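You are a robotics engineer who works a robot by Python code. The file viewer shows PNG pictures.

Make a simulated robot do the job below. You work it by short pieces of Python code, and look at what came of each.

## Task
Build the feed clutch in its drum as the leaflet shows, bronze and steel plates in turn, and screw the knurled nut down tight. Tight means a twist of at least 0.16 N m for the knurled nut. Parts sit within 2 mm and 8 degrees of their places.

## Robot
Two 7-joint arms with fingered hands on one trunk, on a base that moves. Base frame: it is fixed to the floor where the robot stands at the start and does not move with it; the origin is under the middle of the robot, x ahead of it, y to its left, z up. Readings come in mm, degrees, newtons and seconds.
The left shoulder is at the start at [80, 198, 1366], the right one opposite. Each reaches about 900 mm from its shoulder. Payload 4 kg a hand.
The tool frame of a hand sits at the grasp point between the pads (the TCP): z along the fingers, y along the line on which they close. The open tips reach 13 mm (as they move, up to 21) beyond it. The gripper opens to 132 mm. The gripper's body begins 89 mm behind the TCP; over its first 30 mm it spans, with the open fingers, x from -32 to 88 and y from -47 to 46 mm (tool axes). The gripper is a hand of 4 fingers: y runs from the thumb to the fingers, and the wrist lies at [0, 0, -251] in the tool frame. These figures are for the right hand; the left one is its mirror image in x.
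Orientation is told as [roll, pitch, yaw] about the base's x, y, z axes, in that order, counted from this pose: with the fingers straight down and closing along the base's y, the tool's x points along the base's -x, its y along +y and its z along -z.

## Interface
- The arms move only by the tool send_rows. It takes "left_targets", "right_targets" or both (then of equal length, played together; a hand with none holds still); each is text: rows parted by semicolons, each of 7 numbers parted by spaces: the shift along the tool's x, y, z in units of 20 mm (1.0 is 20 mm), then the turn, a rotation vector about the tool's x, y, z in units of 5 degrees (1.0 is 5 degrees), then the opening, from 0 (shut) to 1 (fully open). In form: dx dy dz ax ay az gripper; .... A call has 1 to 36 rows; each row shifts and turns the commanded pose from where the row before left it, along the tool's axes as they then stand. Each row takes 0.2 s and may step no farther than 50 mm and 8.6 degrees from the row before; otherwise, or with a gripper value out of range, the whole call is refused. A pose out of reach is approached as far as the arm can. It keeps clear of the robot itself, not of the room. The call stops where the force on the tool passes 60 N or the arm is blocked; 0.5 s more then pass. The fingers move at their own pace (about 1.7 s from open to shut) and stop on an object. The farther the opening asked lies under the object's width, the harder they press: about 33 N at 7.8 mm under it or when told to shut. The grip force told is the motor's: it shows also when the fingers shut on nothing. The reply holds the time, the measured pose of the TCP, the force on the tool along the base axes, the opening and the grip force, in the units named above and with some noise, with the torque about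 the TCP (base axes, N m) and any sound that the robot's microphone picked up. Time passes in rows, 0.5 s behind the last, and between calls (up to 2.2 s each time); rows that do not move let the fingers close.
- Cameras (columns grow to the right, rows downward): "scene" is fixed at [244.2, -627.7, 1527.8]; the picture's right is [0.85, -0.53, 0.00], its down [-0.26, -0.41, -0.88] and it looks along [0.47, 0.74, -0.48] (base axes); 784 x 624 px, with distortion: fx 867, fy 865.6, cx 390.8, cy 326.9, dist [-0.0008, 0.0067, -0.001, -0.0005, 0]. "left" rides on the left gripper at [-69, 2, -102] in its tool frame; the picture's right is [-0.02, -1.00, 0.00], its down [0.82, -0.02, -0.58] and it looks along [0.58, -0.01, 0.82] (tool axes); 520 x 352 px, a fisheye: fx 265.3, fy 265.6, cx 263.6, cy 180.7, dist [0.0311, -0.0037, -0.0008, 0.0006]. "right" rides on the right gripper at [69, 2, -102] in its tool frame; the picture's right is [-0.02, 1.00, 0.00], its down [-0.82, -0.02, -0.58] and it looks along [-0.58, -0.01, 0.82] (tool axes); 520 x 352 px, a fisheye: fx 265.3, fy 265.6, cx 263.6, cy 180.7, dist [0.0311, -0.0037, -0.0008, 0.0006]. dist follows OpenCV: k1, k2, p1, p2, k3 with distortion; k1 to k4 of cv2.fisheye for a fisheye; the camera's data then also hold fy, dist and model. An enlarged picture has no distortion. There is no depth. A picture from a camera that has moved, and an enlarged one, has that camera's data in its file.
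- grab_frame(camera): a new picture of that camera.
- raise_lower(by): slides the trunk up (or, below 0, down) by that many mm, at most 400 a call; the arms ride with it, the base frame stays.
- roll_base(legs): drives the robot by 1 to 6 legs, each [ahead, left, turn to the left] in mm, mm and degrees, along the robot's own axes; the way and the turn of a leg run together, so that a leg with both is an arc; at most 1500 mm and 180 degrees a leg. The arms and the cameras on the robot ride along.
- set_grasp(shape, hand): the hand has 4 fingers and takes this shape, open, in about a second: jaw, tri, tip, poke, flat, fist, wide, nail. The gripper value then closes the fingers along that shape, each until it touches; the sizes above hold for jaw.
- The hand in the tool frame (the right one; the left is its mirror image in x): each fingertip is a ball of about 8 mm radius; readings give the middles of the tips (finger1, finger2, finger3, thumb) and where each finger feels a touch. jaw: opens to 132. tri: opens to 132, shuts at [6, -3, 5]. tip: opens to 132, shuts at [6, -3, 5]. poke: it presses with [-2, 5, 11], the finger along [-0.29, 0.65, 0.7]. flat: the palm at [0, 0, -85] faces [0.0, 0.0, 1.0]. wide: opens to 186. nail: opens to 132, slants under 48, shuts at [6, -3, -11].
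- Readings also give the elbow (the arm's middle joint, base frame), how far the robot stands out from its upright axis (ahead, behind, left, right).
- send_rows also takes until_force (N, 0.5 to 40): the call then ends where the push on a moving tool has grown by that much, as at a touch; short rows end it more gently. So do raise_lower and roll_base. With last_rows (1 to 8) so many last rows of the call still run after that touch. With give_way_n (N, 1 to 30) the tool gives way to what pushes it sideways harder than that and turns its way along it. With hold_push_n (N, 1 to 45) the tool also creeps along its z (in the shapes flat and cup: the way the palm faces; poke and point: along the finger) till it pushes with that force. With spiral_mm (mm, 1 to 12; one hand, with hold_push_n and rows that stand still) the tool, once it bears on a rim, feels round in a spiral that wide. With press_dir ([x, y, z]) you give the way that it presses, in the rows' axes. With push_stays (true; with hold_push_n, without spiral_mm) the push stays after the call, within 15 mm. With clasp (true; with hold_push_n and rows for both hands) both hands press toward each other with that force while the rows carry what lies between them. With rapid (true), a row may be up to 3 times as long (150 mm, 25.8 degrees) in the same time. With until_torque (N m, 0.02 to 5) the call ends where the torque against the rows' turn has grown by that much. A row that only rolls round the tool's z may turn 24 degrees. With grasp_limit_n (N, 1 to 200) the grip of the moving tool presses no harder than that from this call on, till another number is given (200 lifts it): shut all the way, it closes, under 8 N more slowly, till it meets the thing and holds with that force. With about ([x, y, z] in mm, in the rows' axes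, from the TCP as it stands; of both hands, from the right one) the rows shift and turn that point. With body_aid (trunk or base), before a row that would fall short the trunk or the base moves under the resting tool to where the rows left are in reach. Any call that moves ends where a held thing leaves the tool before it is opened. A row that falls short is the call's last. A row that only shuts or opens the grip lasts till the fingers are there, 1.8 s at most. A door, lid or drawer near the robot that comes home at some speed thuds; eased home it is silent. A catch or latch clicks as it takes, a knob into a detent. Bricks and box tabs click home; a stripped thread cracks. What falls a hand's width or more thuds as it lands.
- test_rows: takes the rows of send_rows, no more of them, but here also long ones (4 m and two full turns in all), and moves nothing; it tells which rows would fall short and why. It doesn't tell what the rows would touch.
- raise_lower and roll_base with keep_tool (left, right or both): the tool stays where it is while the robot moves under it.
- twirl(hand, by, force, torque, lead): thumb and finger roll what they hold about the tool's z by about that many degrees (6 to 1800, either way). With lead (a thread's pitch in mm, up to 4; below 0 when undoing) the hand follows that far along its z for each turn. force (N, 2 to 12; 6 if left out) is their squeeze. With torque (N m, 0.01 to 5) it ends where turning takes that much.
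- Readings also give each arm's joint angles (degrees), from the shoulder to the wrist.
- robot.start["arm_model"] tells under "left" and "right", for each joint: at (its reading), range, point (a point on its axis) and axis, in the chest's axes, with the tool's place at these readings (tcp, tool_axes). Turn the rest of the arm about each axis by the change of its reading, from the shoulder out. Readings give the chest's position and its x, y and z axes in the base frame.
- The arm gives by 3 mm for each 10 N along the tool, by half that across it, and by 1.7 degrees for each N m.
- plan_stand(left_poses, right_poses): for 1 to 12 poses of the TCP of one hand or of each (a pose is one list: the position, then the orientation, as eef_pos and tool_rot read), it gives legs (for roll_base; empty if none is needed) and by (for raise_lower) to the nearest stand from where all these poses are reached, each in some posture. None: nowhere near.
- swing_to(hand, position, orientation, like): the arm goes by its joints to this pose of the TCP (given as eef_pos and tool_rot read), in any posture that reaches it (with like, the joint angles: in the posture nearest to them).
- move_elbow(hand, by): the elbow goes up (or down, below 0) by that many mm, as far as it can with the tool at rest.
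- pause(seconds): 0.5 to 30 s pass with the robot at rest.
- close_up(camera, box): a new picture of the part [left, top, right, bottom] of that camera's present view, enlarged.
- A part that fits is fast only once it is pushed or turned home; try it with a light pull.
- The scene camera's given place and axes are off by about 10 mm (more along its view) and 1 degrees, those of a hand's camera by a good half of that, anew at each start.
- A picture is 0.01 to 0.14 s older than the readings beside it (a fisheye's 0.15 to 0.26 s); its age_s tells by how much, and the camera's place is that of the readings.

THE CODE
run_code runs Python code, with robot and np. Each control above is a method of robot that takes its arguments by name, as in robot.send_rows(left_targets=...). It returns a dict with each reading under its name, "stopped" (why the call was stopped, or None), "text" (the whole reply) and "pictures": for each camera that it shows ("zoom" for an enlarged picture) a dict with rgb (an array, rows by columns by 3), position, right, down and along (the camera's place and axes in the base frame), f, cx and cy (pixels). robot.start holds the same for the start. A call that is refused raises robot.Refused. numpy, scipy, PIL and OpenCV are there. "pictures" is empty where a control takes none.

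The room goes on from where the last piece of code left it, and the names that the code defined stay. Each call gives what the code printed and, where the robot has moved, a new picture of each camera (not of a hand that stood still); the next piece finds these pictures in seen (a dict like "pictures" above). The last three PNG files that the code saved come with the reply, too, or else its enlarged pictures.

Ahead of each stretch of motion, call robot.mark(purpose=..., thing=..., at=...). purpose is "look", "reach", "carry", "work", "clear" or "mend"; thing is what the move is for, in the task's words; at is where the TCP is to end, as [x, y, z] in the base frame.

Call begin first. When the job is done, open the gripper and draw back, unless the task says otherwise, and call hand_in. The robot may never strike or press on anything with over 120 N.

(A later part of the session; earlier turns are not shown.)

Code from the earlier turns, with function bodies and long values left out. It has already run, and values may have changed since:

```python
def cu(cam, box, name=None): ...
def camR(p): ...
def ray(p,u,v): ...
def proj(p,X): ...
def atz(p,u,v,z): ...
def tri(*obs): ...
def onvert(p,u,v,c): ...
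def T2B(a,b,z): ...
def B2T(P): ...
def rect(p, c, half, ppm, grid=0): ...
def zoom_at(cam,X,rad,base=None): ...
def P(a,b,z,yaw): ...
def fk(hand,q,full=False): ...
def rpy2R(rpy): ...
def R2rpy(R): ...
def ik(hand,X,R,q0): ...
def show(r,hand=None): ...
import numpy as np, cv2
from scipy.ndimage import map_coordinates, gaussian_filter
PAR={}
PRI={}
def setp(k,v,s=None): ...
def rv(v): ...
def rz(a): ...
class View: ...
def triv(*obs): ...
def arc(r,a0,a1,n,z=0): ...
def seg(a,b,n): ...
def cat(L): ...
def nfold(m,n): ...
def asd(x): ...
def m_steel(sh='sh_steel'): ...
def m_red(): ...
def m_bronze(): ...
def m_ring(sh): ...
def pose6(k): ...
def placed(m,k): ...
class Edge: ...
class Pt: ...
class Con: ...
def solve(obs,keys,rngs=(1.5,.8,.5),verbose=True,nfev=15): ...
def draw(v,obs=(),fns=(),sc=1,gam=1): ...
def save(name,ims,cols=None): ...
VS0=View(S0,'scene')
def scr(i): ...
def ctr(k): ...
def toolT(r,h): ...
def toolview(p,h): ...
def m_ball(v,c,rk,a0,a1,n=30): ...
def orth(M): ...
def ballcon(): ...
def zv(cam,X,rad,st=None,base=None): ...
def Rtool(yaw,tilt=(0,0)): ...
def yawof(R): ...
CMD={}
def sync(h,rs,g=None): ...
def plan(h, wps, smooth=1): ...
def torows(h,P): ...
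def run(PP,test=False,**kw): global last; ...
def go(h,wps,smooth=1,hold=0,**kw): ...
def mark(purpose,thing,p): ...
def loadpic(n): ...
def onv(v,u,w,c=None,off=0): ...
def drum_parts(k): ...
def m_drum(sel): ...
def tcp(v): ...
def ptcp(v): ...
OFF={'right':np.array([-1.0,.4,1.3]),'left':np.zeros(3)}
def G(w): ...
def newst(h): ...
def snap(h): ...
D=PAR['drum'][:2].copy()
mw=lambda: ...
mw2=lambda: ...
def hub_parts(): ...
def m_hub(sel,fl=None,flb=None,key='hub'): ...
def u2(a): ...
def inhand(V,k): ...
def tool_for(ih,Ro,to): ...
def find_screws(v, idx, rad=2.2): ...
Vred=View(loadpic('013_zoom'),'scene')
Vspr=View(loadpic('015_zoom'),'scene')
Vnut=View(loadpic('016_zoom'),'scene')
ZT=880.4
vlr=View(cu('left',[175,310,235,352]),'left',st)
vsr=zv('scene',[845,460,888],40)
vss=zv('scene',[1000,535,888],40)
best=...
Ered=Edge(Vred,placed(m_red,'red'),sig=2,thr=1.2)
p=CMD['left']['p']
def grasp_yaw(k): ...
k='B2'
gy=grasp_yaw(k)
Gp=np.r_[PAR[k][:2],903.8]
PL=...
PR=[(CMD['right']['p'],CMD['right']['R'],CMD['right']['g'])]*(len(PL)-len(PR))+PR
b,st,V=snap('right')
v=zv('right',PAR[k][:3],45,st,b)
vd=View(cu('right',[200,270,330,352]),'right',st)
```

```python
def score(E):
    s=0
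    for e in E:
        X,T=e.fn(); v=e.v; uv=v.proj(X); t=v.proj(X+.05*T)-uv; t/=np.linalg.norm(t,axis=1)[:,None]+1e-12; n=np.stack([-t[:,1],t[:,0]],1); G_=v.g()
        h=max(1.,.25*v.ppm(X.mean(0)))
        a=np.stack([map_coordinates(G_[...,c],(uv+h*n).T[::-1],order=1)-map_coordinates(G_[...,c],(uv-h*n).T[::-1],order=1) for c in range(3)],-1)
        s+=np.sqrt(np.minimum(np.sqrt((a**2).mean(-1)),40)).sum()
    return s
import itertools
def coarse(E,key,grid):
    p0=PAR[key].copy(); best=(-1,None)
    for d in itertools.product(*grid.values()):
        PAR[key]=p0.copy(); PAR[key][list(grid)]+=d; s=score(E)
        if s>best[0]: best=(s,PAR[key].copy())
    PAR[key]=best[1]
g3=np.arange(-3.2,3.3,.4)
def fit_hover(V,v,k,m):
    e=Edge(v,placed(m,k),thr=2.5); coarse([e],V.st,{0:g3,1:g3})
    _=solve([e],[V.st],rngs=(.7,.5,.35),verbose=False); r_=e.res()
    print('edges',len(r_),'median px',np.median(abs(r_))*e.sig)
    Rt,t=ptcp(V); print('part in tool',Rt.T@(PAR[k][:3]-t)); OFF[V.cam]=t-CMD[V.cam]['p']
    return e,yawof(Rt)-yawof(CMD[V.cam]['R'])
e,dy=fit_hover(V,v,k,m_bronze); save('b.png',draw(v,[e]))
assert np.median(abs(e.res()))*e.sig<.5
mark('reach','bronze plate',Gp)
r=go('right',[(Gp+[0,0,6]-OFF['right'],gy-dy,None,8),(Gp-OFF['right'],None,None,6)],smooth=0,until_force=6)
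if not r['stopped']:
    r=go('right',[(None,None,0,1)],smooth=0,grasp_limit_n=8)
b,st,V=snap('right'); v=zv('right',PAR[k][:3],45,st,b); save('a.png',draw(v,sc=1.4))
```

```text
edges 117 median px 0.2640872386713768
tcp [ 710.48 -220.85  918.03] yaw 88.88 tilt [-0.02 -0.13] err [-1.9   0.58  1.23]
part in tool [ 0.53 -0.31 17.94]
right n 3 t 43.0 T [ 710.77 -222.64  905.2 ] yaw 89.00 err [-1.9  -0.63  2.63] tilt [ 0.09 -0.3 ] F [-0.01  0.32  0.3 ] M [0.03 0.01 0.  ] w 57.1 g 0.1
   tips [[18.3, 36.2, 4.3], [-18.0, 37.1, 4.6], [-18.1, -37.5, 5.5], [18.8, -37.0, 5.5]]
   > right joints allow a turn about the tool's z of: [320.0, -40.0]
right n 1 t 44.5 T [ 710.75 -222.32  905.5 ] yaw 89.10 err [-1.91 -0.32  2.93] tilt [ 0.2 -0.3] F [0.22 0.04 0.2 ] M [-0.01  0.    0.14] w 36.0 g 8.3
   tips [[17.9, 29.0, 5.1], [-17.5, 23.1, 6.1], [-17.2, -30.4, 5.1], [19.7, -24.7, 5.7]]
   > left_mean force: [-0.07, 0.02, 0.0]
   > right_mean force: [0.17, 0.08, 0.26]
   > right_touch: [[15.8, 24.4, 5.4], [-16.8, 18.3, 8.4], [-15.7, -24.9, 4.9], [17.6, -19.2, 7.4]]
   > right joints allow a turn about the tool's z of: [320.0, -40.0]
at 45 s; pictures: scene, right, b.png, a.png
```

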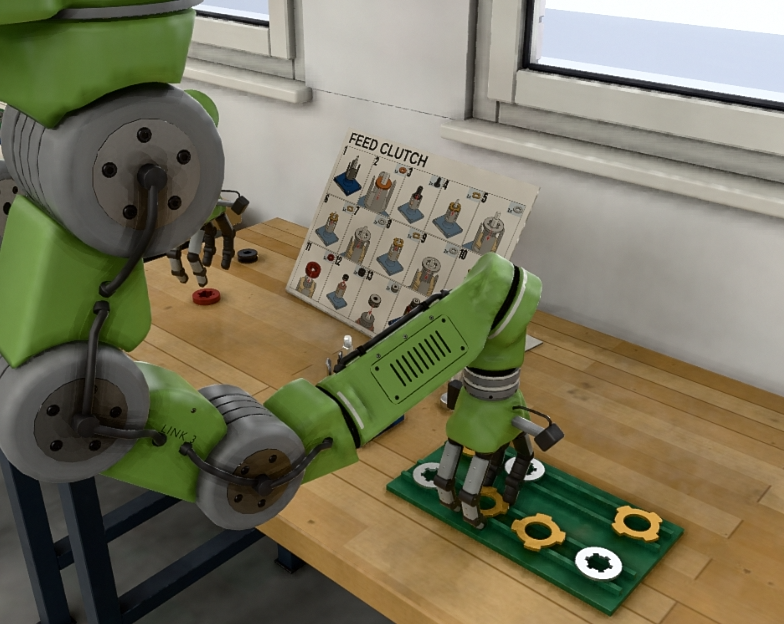

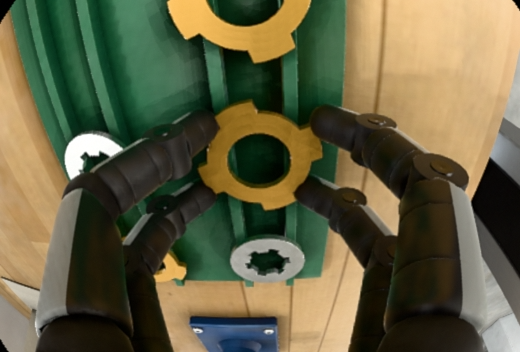

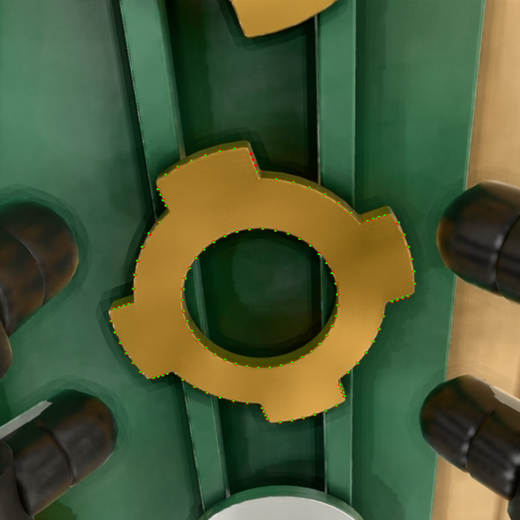

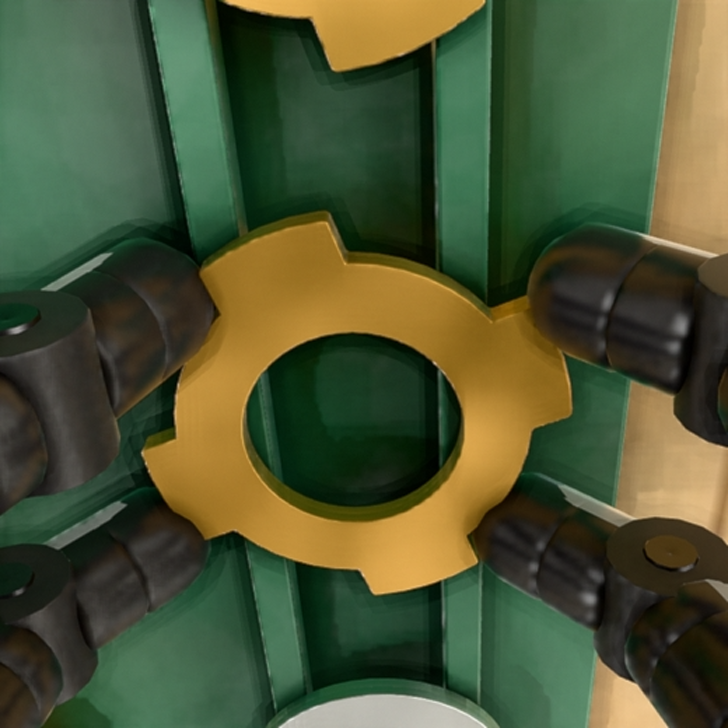

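```python
def carry(h,yaw,z,thing,off,zt=1030):
    p0=CMD[h]['p']; y0=yawof(CMD[h]['R']); d=D-p0[:2]; L=np.linalg.norm(d); u=d/L; off=np.array(off)
    w=[(p0+[0,0,3],None,None,3),(p0+[0,0,12],None,None,9),(p0+np.r_[u*12,45],y0+(yaw-y0)*.1,None,30),(np.r_[D-u*75,zt-6],y0+(yaw-y0)*.8,None,46),(np.r_[D-u*8,zt]-off,yaw,None,34),(np.r_[D,zt-8]-off,yaw,None,12),(np.r_[D,z]-off,yaw,None,12)]
    mark('carry',thing,np.r_[D,z]); return go(h,w,hold=1)
r=carry('right',71.8,991,'bronze plate',[-2,-.5,1.2])
b,st,V=snap('right'); v=zv('right',np.r_[D,985],42,st,b); vf=zv('right',np.r_[D,905],75,st,b)
vs=zv('scene',np.r_[D,975],55)
save('a.png',[draw(v,sc=1.4),draw(vf,fns=[scr([0,1,2,3]),m_drum({2:'top e0 e1',3:'top e0 e1'})],sc=1.4)]); save('b.png',draw(vs))
```

```text
right n 18 t 48.3 T [752.77  30.49 990.8 ] yaw 72.00 err [-1.93 -0.18  1.  ] tilt [-0.03 -0.1 ] F [ 0.44 -0.65 -0.2 ] M [-0.03  0.01  0.  ] w 36.1 g 5.3
   tips [[17.9, 29.0, 5.1], [-17.4, 22.6, 5.0], [-19.2, -29.1, 5.7], [19.1, -21.5, 4.0]]
   > right_touch: [[15.5, 22.8, 5.6], [-15.0, 18.9, 5.3], [-15.7, -23.3, 4.2], [17.4, -17.9, 4.2]]
   > right joints allow a turn about the tool's z of: [260.0, -110.0]
at 48 s; pictures: scene, right, a.png, b.png
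```

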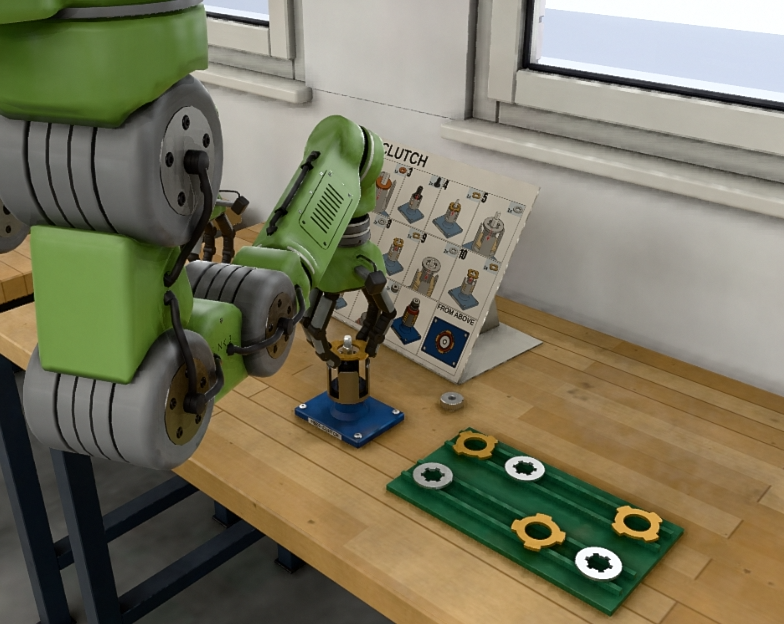

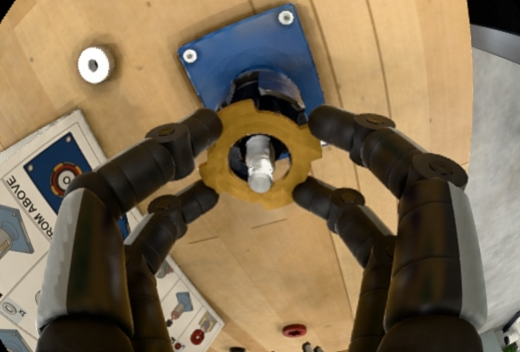

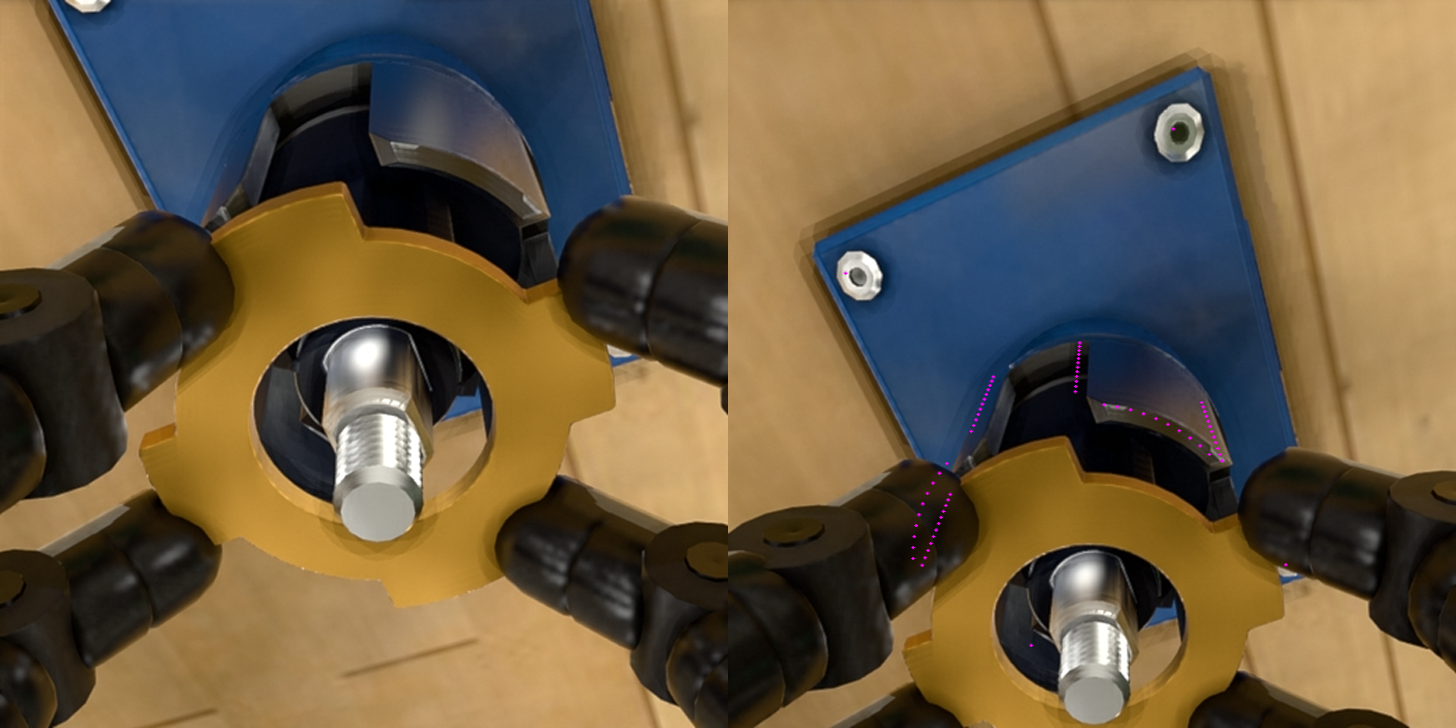

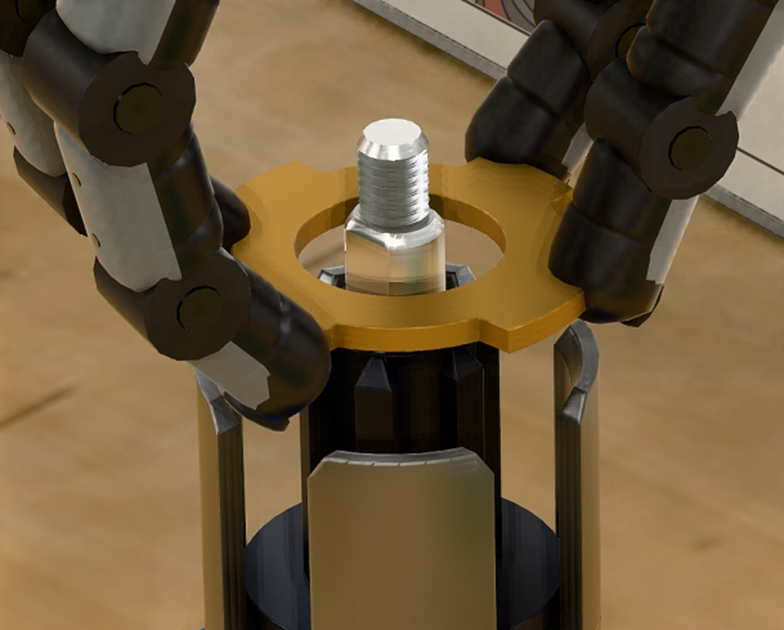

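```python
def vis_drum(v):
    o=v.pose()[1]; az=np.degrees(np.arctan2(o[1]-D[1],o[0]-D[0])); sel={}
    for k in range(4):
        d=(45+90*k-az+180)%360-180; s=[]
        if abs(d)<60: s.append('top')
        if abs((90*k+18-az+180)%360-180)<50: s+=['e0','c0']
        if abs((90*k+72-az+180)%360-180)<50: s+=['e1','c1']
        if s: sel[k]=' '.join(s)
    return sel
def fit_drum(V,v,vf,tip=True):
    sel=vis_drum(v); E=[Edge(v,m_drum(sel),thr=2.5),find_screws(vf,[0,1,2,3])]
    if tip: E.append(Edge(v,m_drum({'tip':(-180,180)}),thr=2.5,sig=1))
    coarse(E,V.st,{0:g3,1:g3}); _=solve(E,[V.st],rngs=(.8,.5,.35),verbose=False)
    print('drum fit',[(len(e.idx),round(float(np.median(abs(e.res()))*e.sig),2)) for e in E]); ptcp(V); return E
def fit_held(V,views,m,yaw0,ztop=3.6,key='h',thr=2.5):
    Rt,t=tcp(V); setp(key,np.r_[t[:2],t[2]-ztop,yaw0,0,0]); PRI[key]=(PAR[key].copy(),np.array([9,9,9,9,4,4]))
    E=[Edge(x,placed(m,key),thr=thr,sig=1.5) for x in views]
    g=np.arange(-2.4,2.5,.4)
    coarse(E,key,{0:g,1:g,2:[-1.5,-.75,0,.75,1.5]}); coarse(E,key,{3:np.arange(-6,6.1,.75)})
    _=solve(E,[key],rngs=(1,.6,.4),verbose=False)
    print('held fit',[(len(e.idx),round(float(np.median(abs(e.res()))*e.sig),2)) for e in E],'pose',PAR[key],'+-',_[key],'offset',PAR[key][:2]-D,'top under tcp %.2f'%(t[2]-PAR[key][2])); return E
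E=fit_drum(V,v,vf); Eh=fit_held(V,[v,vs],m_bronze,0)
save('a.png',[draw(v,E+Eh,sc=1.4),draw(vs,Eh)])
```

```text
drum fit [(57, 0.66), (37, 0.8), (7, 0.83)]
tcp [753.02  29.63 990.56] yaw 71.91 tilt [-0.08 -0.11] err [-1.68 -1.04  0.76]
held fit [(110, 0.53), (93, 0.53)] pose [753.49  30.13 986.36   2.08   0.26  -0.03] +- [0.05 0.05 0.05 0.13 0.12 0.13] offset [ 0.79 -0.05] top under tcp 4.20
at 48 s; pictures: a.png
```

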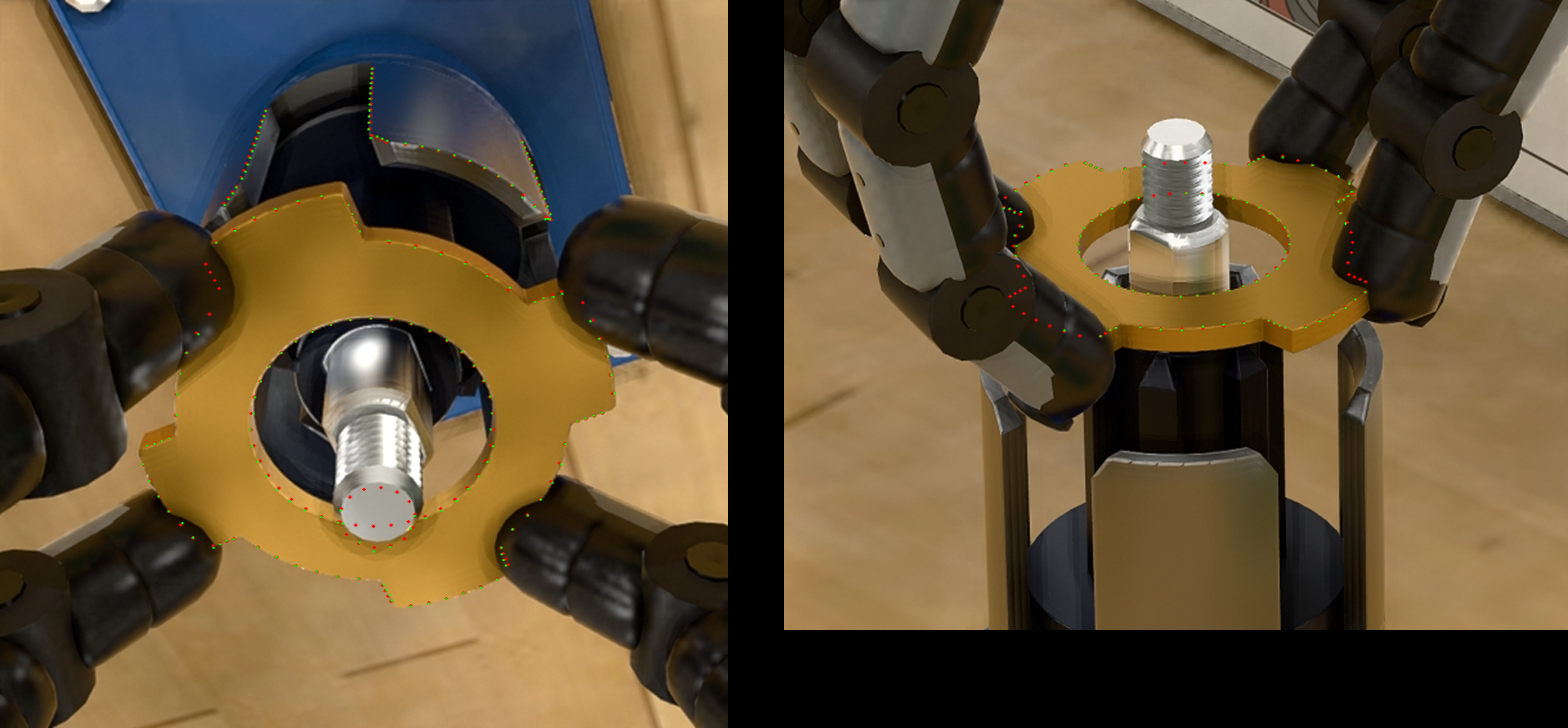

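```python
def correct(h,V,yaw_goal,ztcp,key='h'):
    Rt,t=tcp(V); dyaw=yaw_goal-PAR[key][3]; o=np.r_[PAR[key][:2]-t[:2],0]
    tn=np.r_[D,ztcp]-rz(dyaw)@o; tn[2]=ztcp
    return CMD[h]['p']+(tn-t),rz(dyaw)@CMD[h]['R']
pn,Rn=correct('right',V,-.2,981.3)
mark('carry','bronze plate',np.r_[D,981.3])
r=go('right',[(pn+[0,0,6],Rn,None,4),(pn,None,None,3)],smooth=0,until_force=3)
b,st,V=snap('right'); v=zv('right',np.r_[D,977],42,st,b); vf=zv('right',np.r_[D,905],75,st,b); vs=zv('scene',np.r_[D,970],50)
E=fit_drum(V,v,vf); Eh=fit_held(V,[v,vs],m_bronze,0,4.2)
save('a.png',[draw(v,E+Eh,sc=1.4),draw(vs,Eh)])
```

```text
right n 3 t 49.3 T [753.12  30.28 981.6 ] yaw 69.70 err [-0.76 -0.45  1.06] tilt [-0.16 -0.15] F [ 0.77 -0.95 -0.4 ] M [ 0.04 -0.02  0.01] w 36.1 g 5.6
   tips [[17.9, 29.0, 5.1], [-17.4, 22.6, 5.0], [-19.2, -29.1, 5.7], [19.1, -21.5, 4.0]]
   > right_touch: [[16.2, 24.1, 5.1], [-15.2, 18.1, 5.0], [-16.1, -24.0, 5.0], [16.3, -17.9, 4.3]]
   > right joints allow a turn about the tool's z of: [260.0, -110.0]
drum fit [(56, 0.64), (44, 0.7), (14, 0.34)]
tcp [752.08  29.54 982.27] yaw 69.51 tilt [-0.15 -0.13] err [-1.81 -1.2   1.73]
held fit [(105, 0.46), (97, 0.37)] pose [752.42  29.83 978.35  -0.29   0.08   0.04] +- [0.04 0.05 0.05 0.13 0.11 0.11] offset [-0.28 -0.34] top under tcp 3.92
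at 49 s; pictures: scene, right, a.png
```

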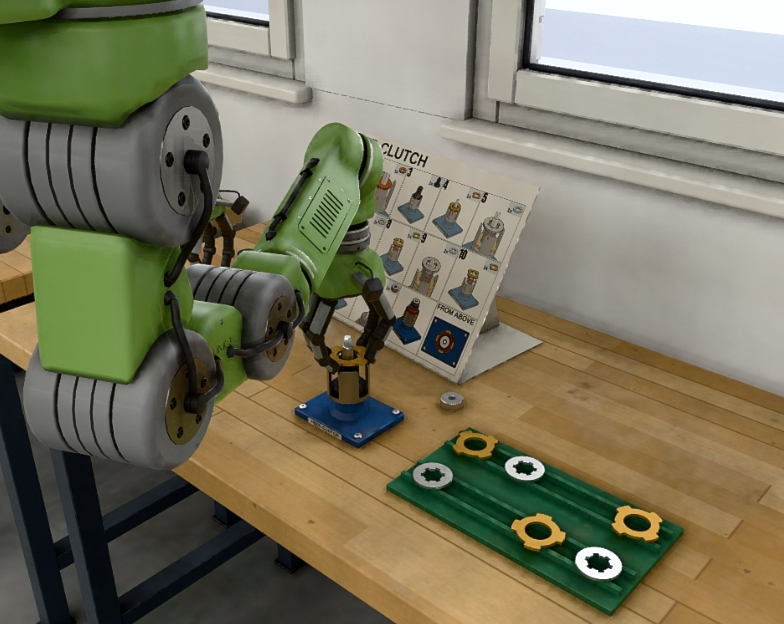

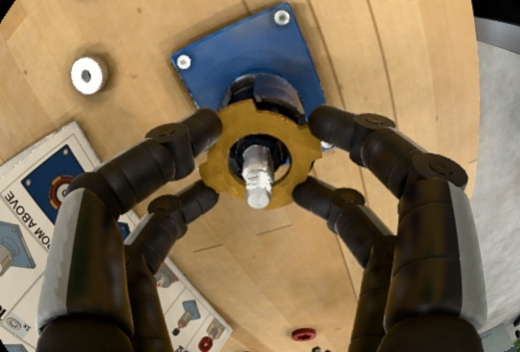

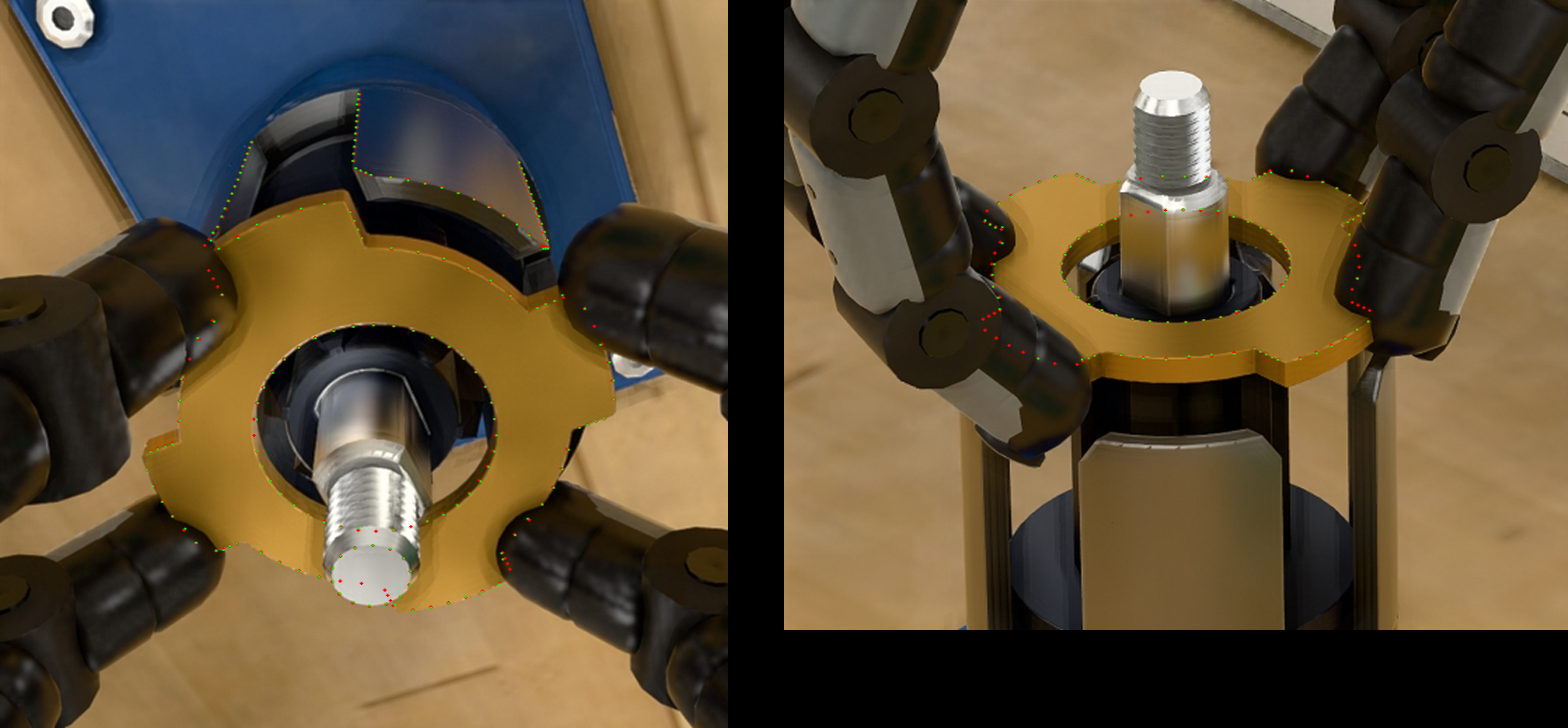

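```python
mark('clear','bronze plate',np.r_[D,981])
p=CMD['right']['p']+[.25,.3,-1.5]
R_=CMD['right']['R']
r=run({'right':[(p,R_,0),(p,R_,0),(p,R_,G(55))]})
b,st,V=snap('right'); v=zv('right',np.r_[D,945],45,st,b); vs=zv('scene',np.r_[D,950],50)
save('a.png',[draw(v,sc=1.3),draw(vs)])
```

```text
right n 3 t 51.1 T [754.06  31.37 979.4 ] yaw 69.70 err [-0.08  0.33  0.36] tilt [-0.16 -0.15] F [-0.19  0.78 -0.5 ] M [0.02 0.02 0.  ] w 56.1 g 0.2
   tips [[18.2, 36.2, 5.4], [-18.4, 36.2, 4.5], [-16.9, -35.7, 4.1], [17.8, -34.9, 5.0]]
   > left_mean force: [-0.09, -0.1, 0.17]
   > right_mean force: [0.31, 0.05, 1.71]
   > right joints allow a turn about the tool's z of: [260.0, -110.0]
at 51 s; pictures: scene, right, a.png
```

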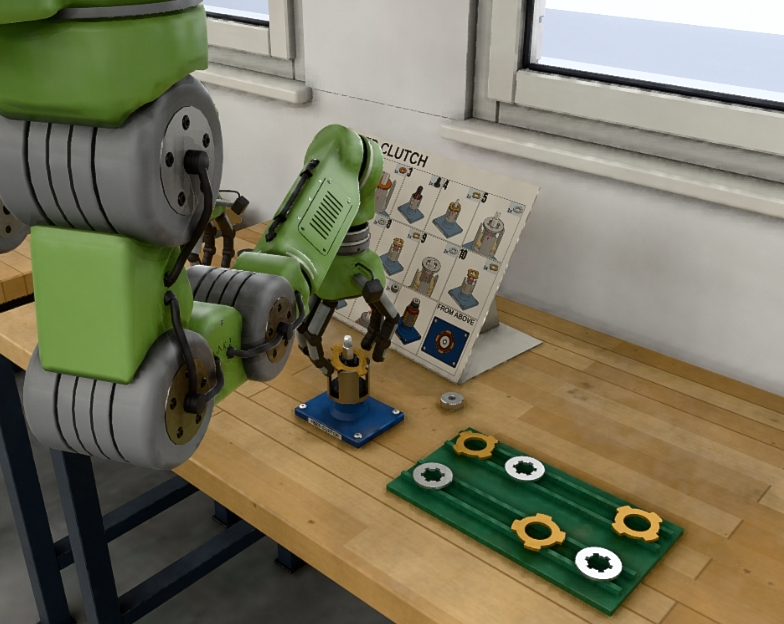

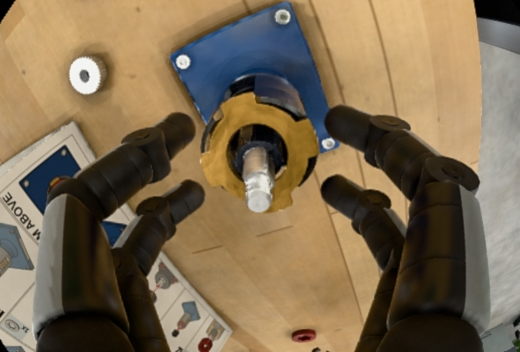

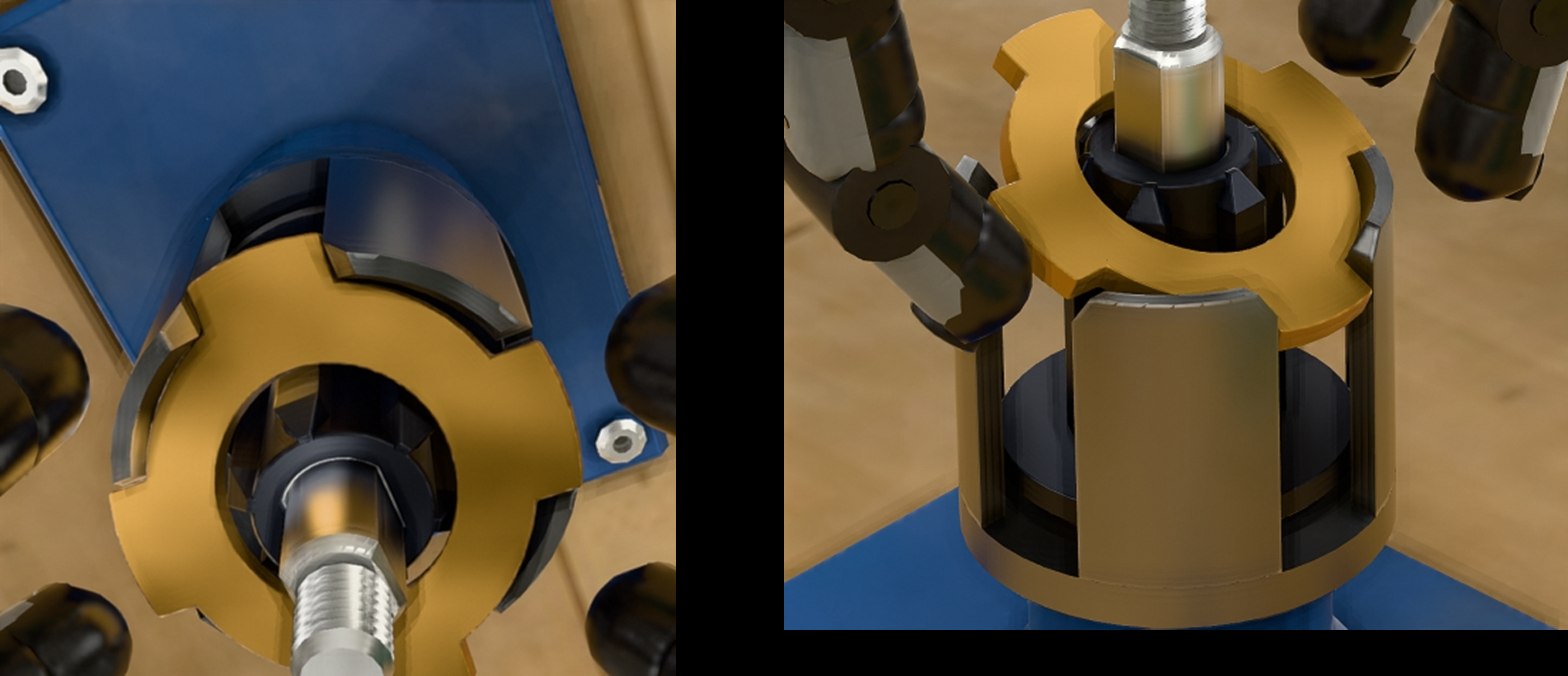

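```python
vf=zv('right',np.r_[D,905],75,st,b); v=zv('right',np.r_[D,975],42,st,b); vs=zv('scene',np.r_[D,968],42)
E=fit_drum(V,v,vf)
setp('h',[D[0],D[1],973,0,20,0]); PRI['h']=(PAR['h'].copy(),np.array([9,9,9,9,20,20]))
Eh=[Edge(x,placed(m_bronze,'h'),thr=2.5) for x in (v,vs)]
g=np.arange(-2.4,2.5,.8)
for _ in range(2):
    coarse(Eh,'h',{2:np.arange(-3,3.1,1),4:np.arange(-9,9.1,1.5),5:np.arange(-9,9.1,1.5)}); coarse(Eh,'h',{0:g,1:g,3:np.arange(-4,4.1,1)})
_=solve(Eh,['h'],rngs=(1.5,1,.6,.4)); print(PAR['h'][:2]-D)
Ro,to=pose6('h')
for a in (0,90,180,270): print(a,Ro@rz(a)@[28.8,0,0]+to-np.r_[D,0],Ro@rz(a)@[27,8.4,-3.5]+to-np.r_[D,0],Ro@rz(a)@[27,-8.4,-3.5]+to-np.r_[D,0])
for a in (45,135,225,315): print('body',a,Ro@rz(a)@[23.6,0,-3.5]+to-np.r_[D,0])
for a in range(30,360,60): q=Ro@rz(a)@[14.63,0,0]+to-np.r_[D,0]; q2=Ro@rz(a)@[14.63,0,-3.5]+to-np.r_[D,0]; print('hole',a,np.hypot(*q[:2]).round(2),q[2].round(1),np.hypot(*q2[:2]).round(2),q2[2].round(1))
save('a.png',[draw(v,E+Eh,sc=1.4),draw(vs,Eh)])
```

```text
drum fit [(58, 0.46), (42, 0.75), (14, 0.26)]
tcp [752.45  29.94 979.65] yaw 69.49 tilt [-0.09 -0.09] err [-1.69 -1.1   0.61]
h [753.39  28.76 970.63  -0.82  18.94   1.65] +- [0.05 0.05 0.06 0.13 0.18 0.16]
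res [(99, 0.61), (76, 1.55)]
[ 0.69 -1.41]
0 [ 29.48  -1.66 969.68] [ 27.74   7.43 969.15] [ 27.42  -8.46 963.71]
90 [  1.24  25.83 979.96] [ -7.29  25.34 976.35] [  9.5   25.19 975.79]
180 [-28.09  -1.15 971.58] [-26.55  -7.98 965.49] [-26.23   7.91 970.93]
270 [  0.14 -28.65 961.3 ] [  8.47 -25.89 958.3 ] [ -8.32 -25.74 958.85]
body 45 [ 17.59  15.36 972.18]
body 135 [-15.77  15.66 973.28]
body 225 [-16.4  -15.91 962.47]
body 315 [ 16.95 -16.21 961.36]
hole 30 14.53 972.6 14.9 969.3
hole 90 12.47 975.4 13.59 972.1
hole 150 13.1 973.4 13.71 970.1
hole 210 14.63 968.7 14.11 965.4
hole 270 15.25 965.9 14.11 962.6
hole 330 15.68 967.8 15.01 964.5
at 51 s; pictures: a.png
```

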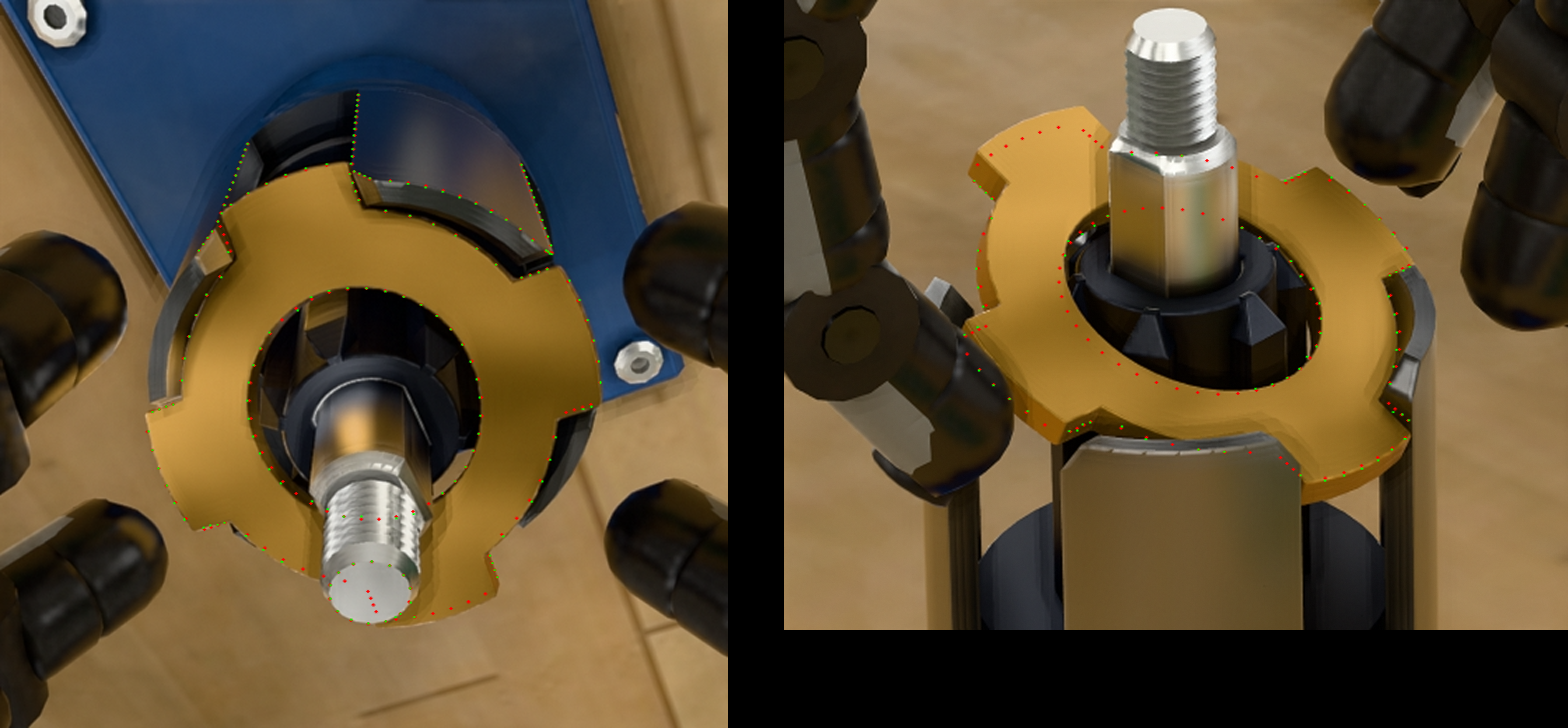

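```python
off=np.array([-1.9,-1.1,1.0])
mark('mend','bronze plate',np.r_[D,978])
r=go('right',[(np.r_[D,1000]-off,None,None,12),(np.r_[D,1005]-off,45,G(18),5),(np.r_[D,1001]-off,None,None,4)],hold=1)
b,st,V=snap('right'); v=zv('right',np.r_[D,980],42,st,b); vf=zv('right',np.r_[D,905],75,st,b); vs=zv('scene',np.r_[D,975],50)
E=fit_drum(V,v,vf)
save('a.png',[draw(v,E,sc=1.3),draw(vs)])
```

```text
right n 8 t 53.2 T [ 753.88   30.38 1000.9 ] yaw 45.00 err [-0.72 -0.89  0.9 ] tilt [-0.07 -0.07] F [0.34 0.11 0.4 ] M [0.   0.01 0.01] w 20.1 g 0.1
   tips [[18.1, 15.4, 4.5], [-17.4, 15.4, 3.3], [-17.8, -15.4, 4.0], [17.6, -17.4, 4.1]]
   > right joints allow a turn about the tool's z of: [230.0, -130.0]
drum fit [(42, 0.53), (39, 0.62), (14, 0.2)]
tcp [ 752.93   30.21 1000.48] yaw 44.69 tilt [-0.11 -0.19] err [-1.67 -1.06  0.48]
at 53 s; pictures: scene, right, a.png
```

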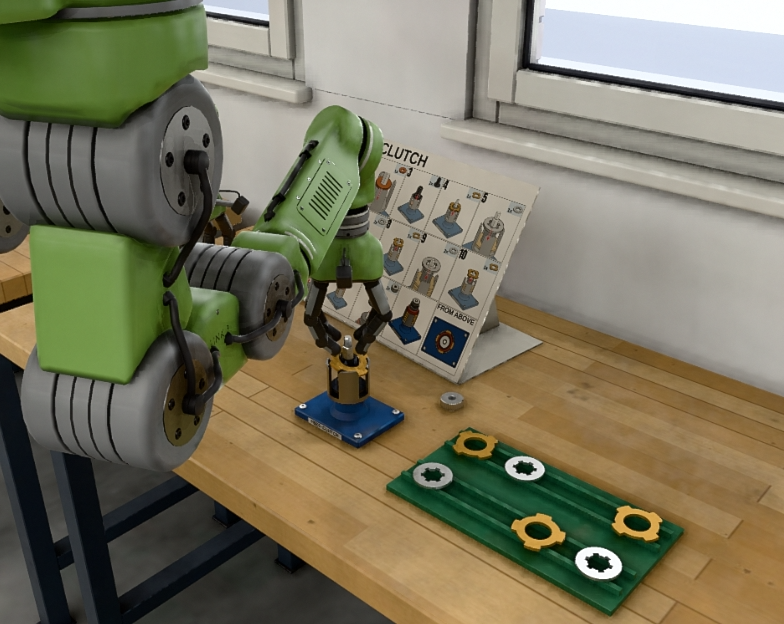

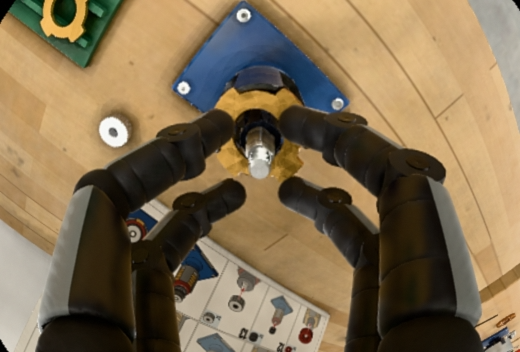

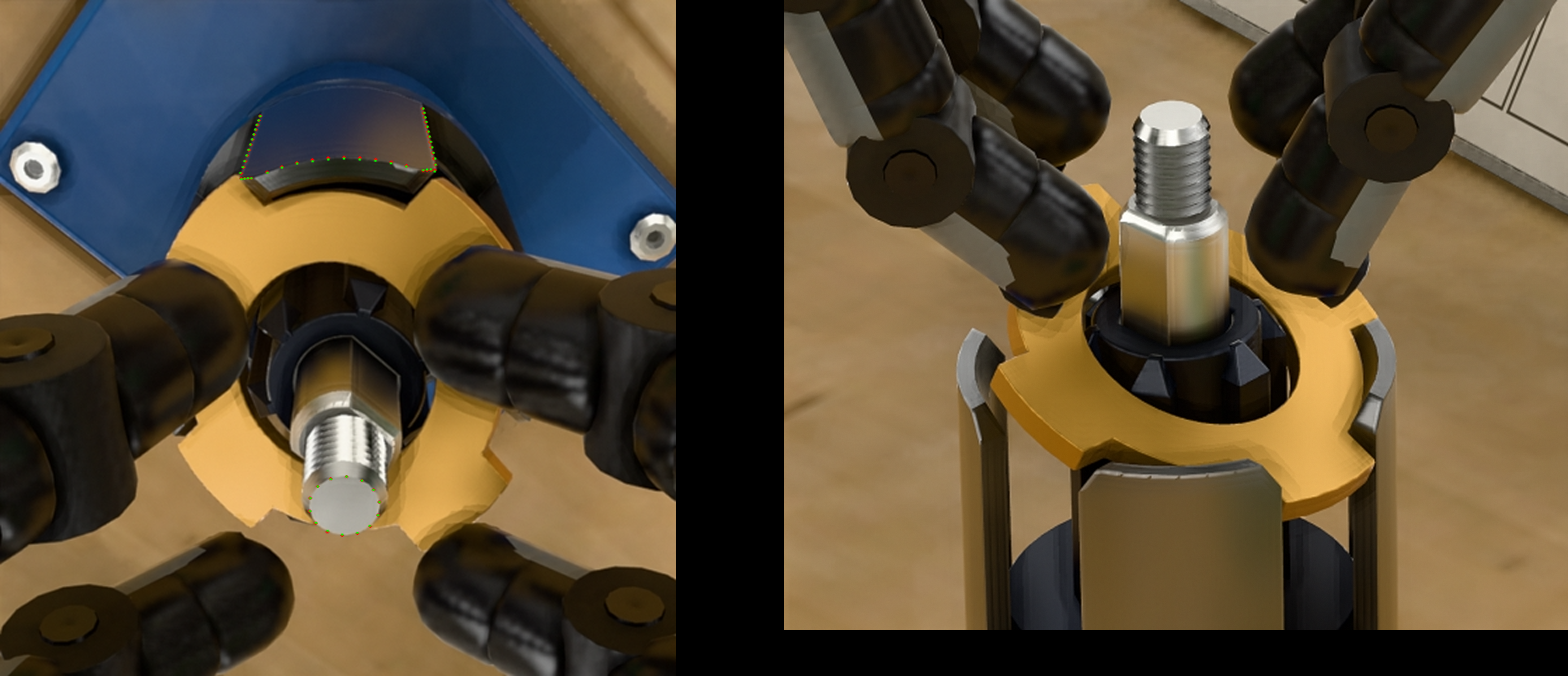

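```python
off=tcp(V)[1]-CMD['right']['p']
r=go('right',[(np.r_[D,994]-off,None,None,4),(np.r_[D,978]-off,None,None,2.5)],smooth=0,until_force=5)
b,st,V=snap('right'); v=zv('right',np.r_[D,960],45,st,b); vs=zv('scene',np.r_[D,955],50)
save('a.png',[draw(v,sc=1.3),draw(vs)])
```

```text
right n 9 t 55.1 T [754.18  31.44 988.7 ] yaw 45.00 err [-0.19  0.2  11.18] tilt [-0.07 -0.07] F [ 0.23 -0.27  1.2 ] M [ 0.06  0.02 -0.03] w 17.9 g 0.1
   tips [[17.6, 16.8, 3.9], [-18.3, 17.3, 4.8], [-17.9, -16.0, 4.9], [17.7, -17.3, 5.3]]
STOPPED: stopped in row 7 (right hand): the force on the tool changed by as much as was asked; the commanded pose now lies on the row's line, as far along as the tool got
   > right_touch: [[16.0, 16.4, 14.0], [-20.2, 16.7, 14.0], -, -]
   > right joints allow a turn about the tool's z of: [230.0, -130.0]
   > stopped in row 7 (right hand): the force on the tool changed by as much as was asked; the commanded pose now lies on the row's line, as far along as the tool got
at 55 s; pictures: scene, right, a.png
```

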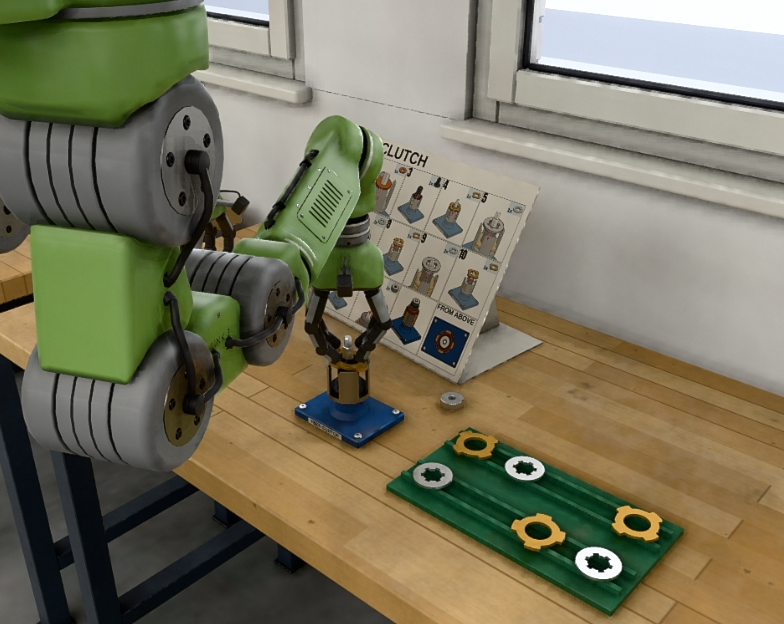

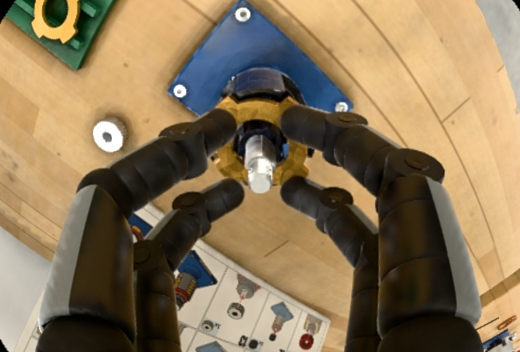

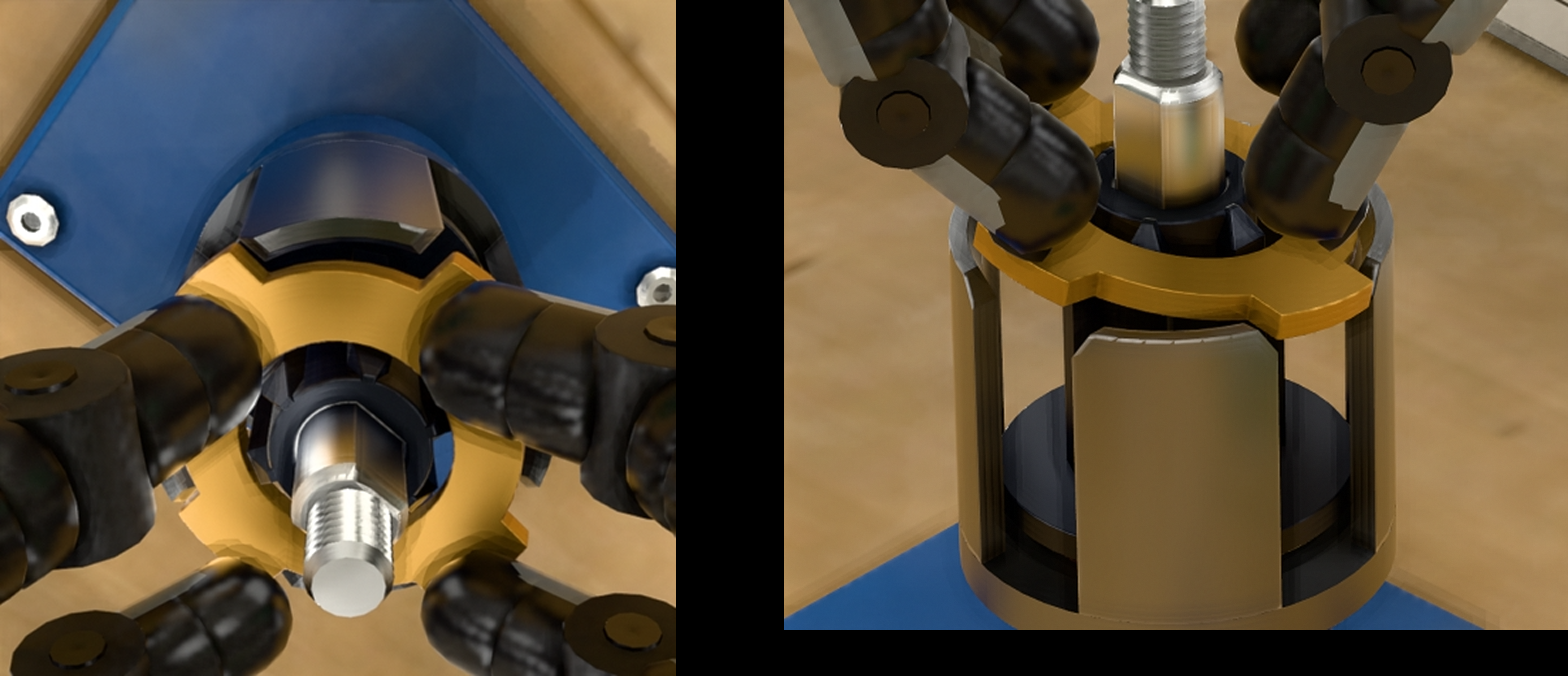

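```python
vf=zv('right',np.r_[D,905],75,st,b); v=zv('right',np.r_[D,975],42,st,b); vs=zv('scene',np.r_[D,968],42)
E=fit_drum(V,v,vf)
CMD['right']['p'][2]=tcp(V)[1][2]-.6
def report_plate():
    Ro,to=pose6('h'); print('offset',PAR['h'][:2]-D)
    for a in (0,90,180,270): print('tab',a,Ro@rz(a)@[28.8,0,0]+to-np.r_[D,0],Ro@rz(a)@[25,8.4,-3.5]+to-np.r_[D,0],Ro@rz(a)@[25,-8.4,-3.5]+to-np.r_[D,0])
    for a in (45,135,225,315): q=Ro@rz(a)@[23.6,0,-3.5]+to-np.r_[D,0]; print('body',a,np.hypot(*q[:2]).round(2),q[2].round(1))
    for a in range(30,360,60): q2=Ro@rz(a)@[14.63,0,-3.5]+to-np.r_[D,0]; print('hole',a,np.hypot(*q2[:2]).round(2),q2[2].round(1))
setp('h',[D[0],D[1],973,0,3,2]); PRI['h']=(PAR['h'].copy(),np.array([9,9,9,9,20,20]))
pts=[Pt(vs,placed(lambda:(np.array([[-27.5,-8.43,0],[-22.05,-8.43,0],[-8.43,-22.05,0],[-8.43,-27.5,0],[8.43,-27.5,0]]),np.zeros((5,3))),'h'),np.zeros((5,2)))]
save('a.png',[draw(v,sc=1.4),draw(vs)])
```

```text
drum fit [(40, 0.47), (43, 0.68), (14, 0.15)]
tcp [753.6   30.42 989.57] yaw 44.81 tilt [-0.06 -0.1 ] err [-0.77 -0.81 12.04]
at 55 s; pictures: a.png
```

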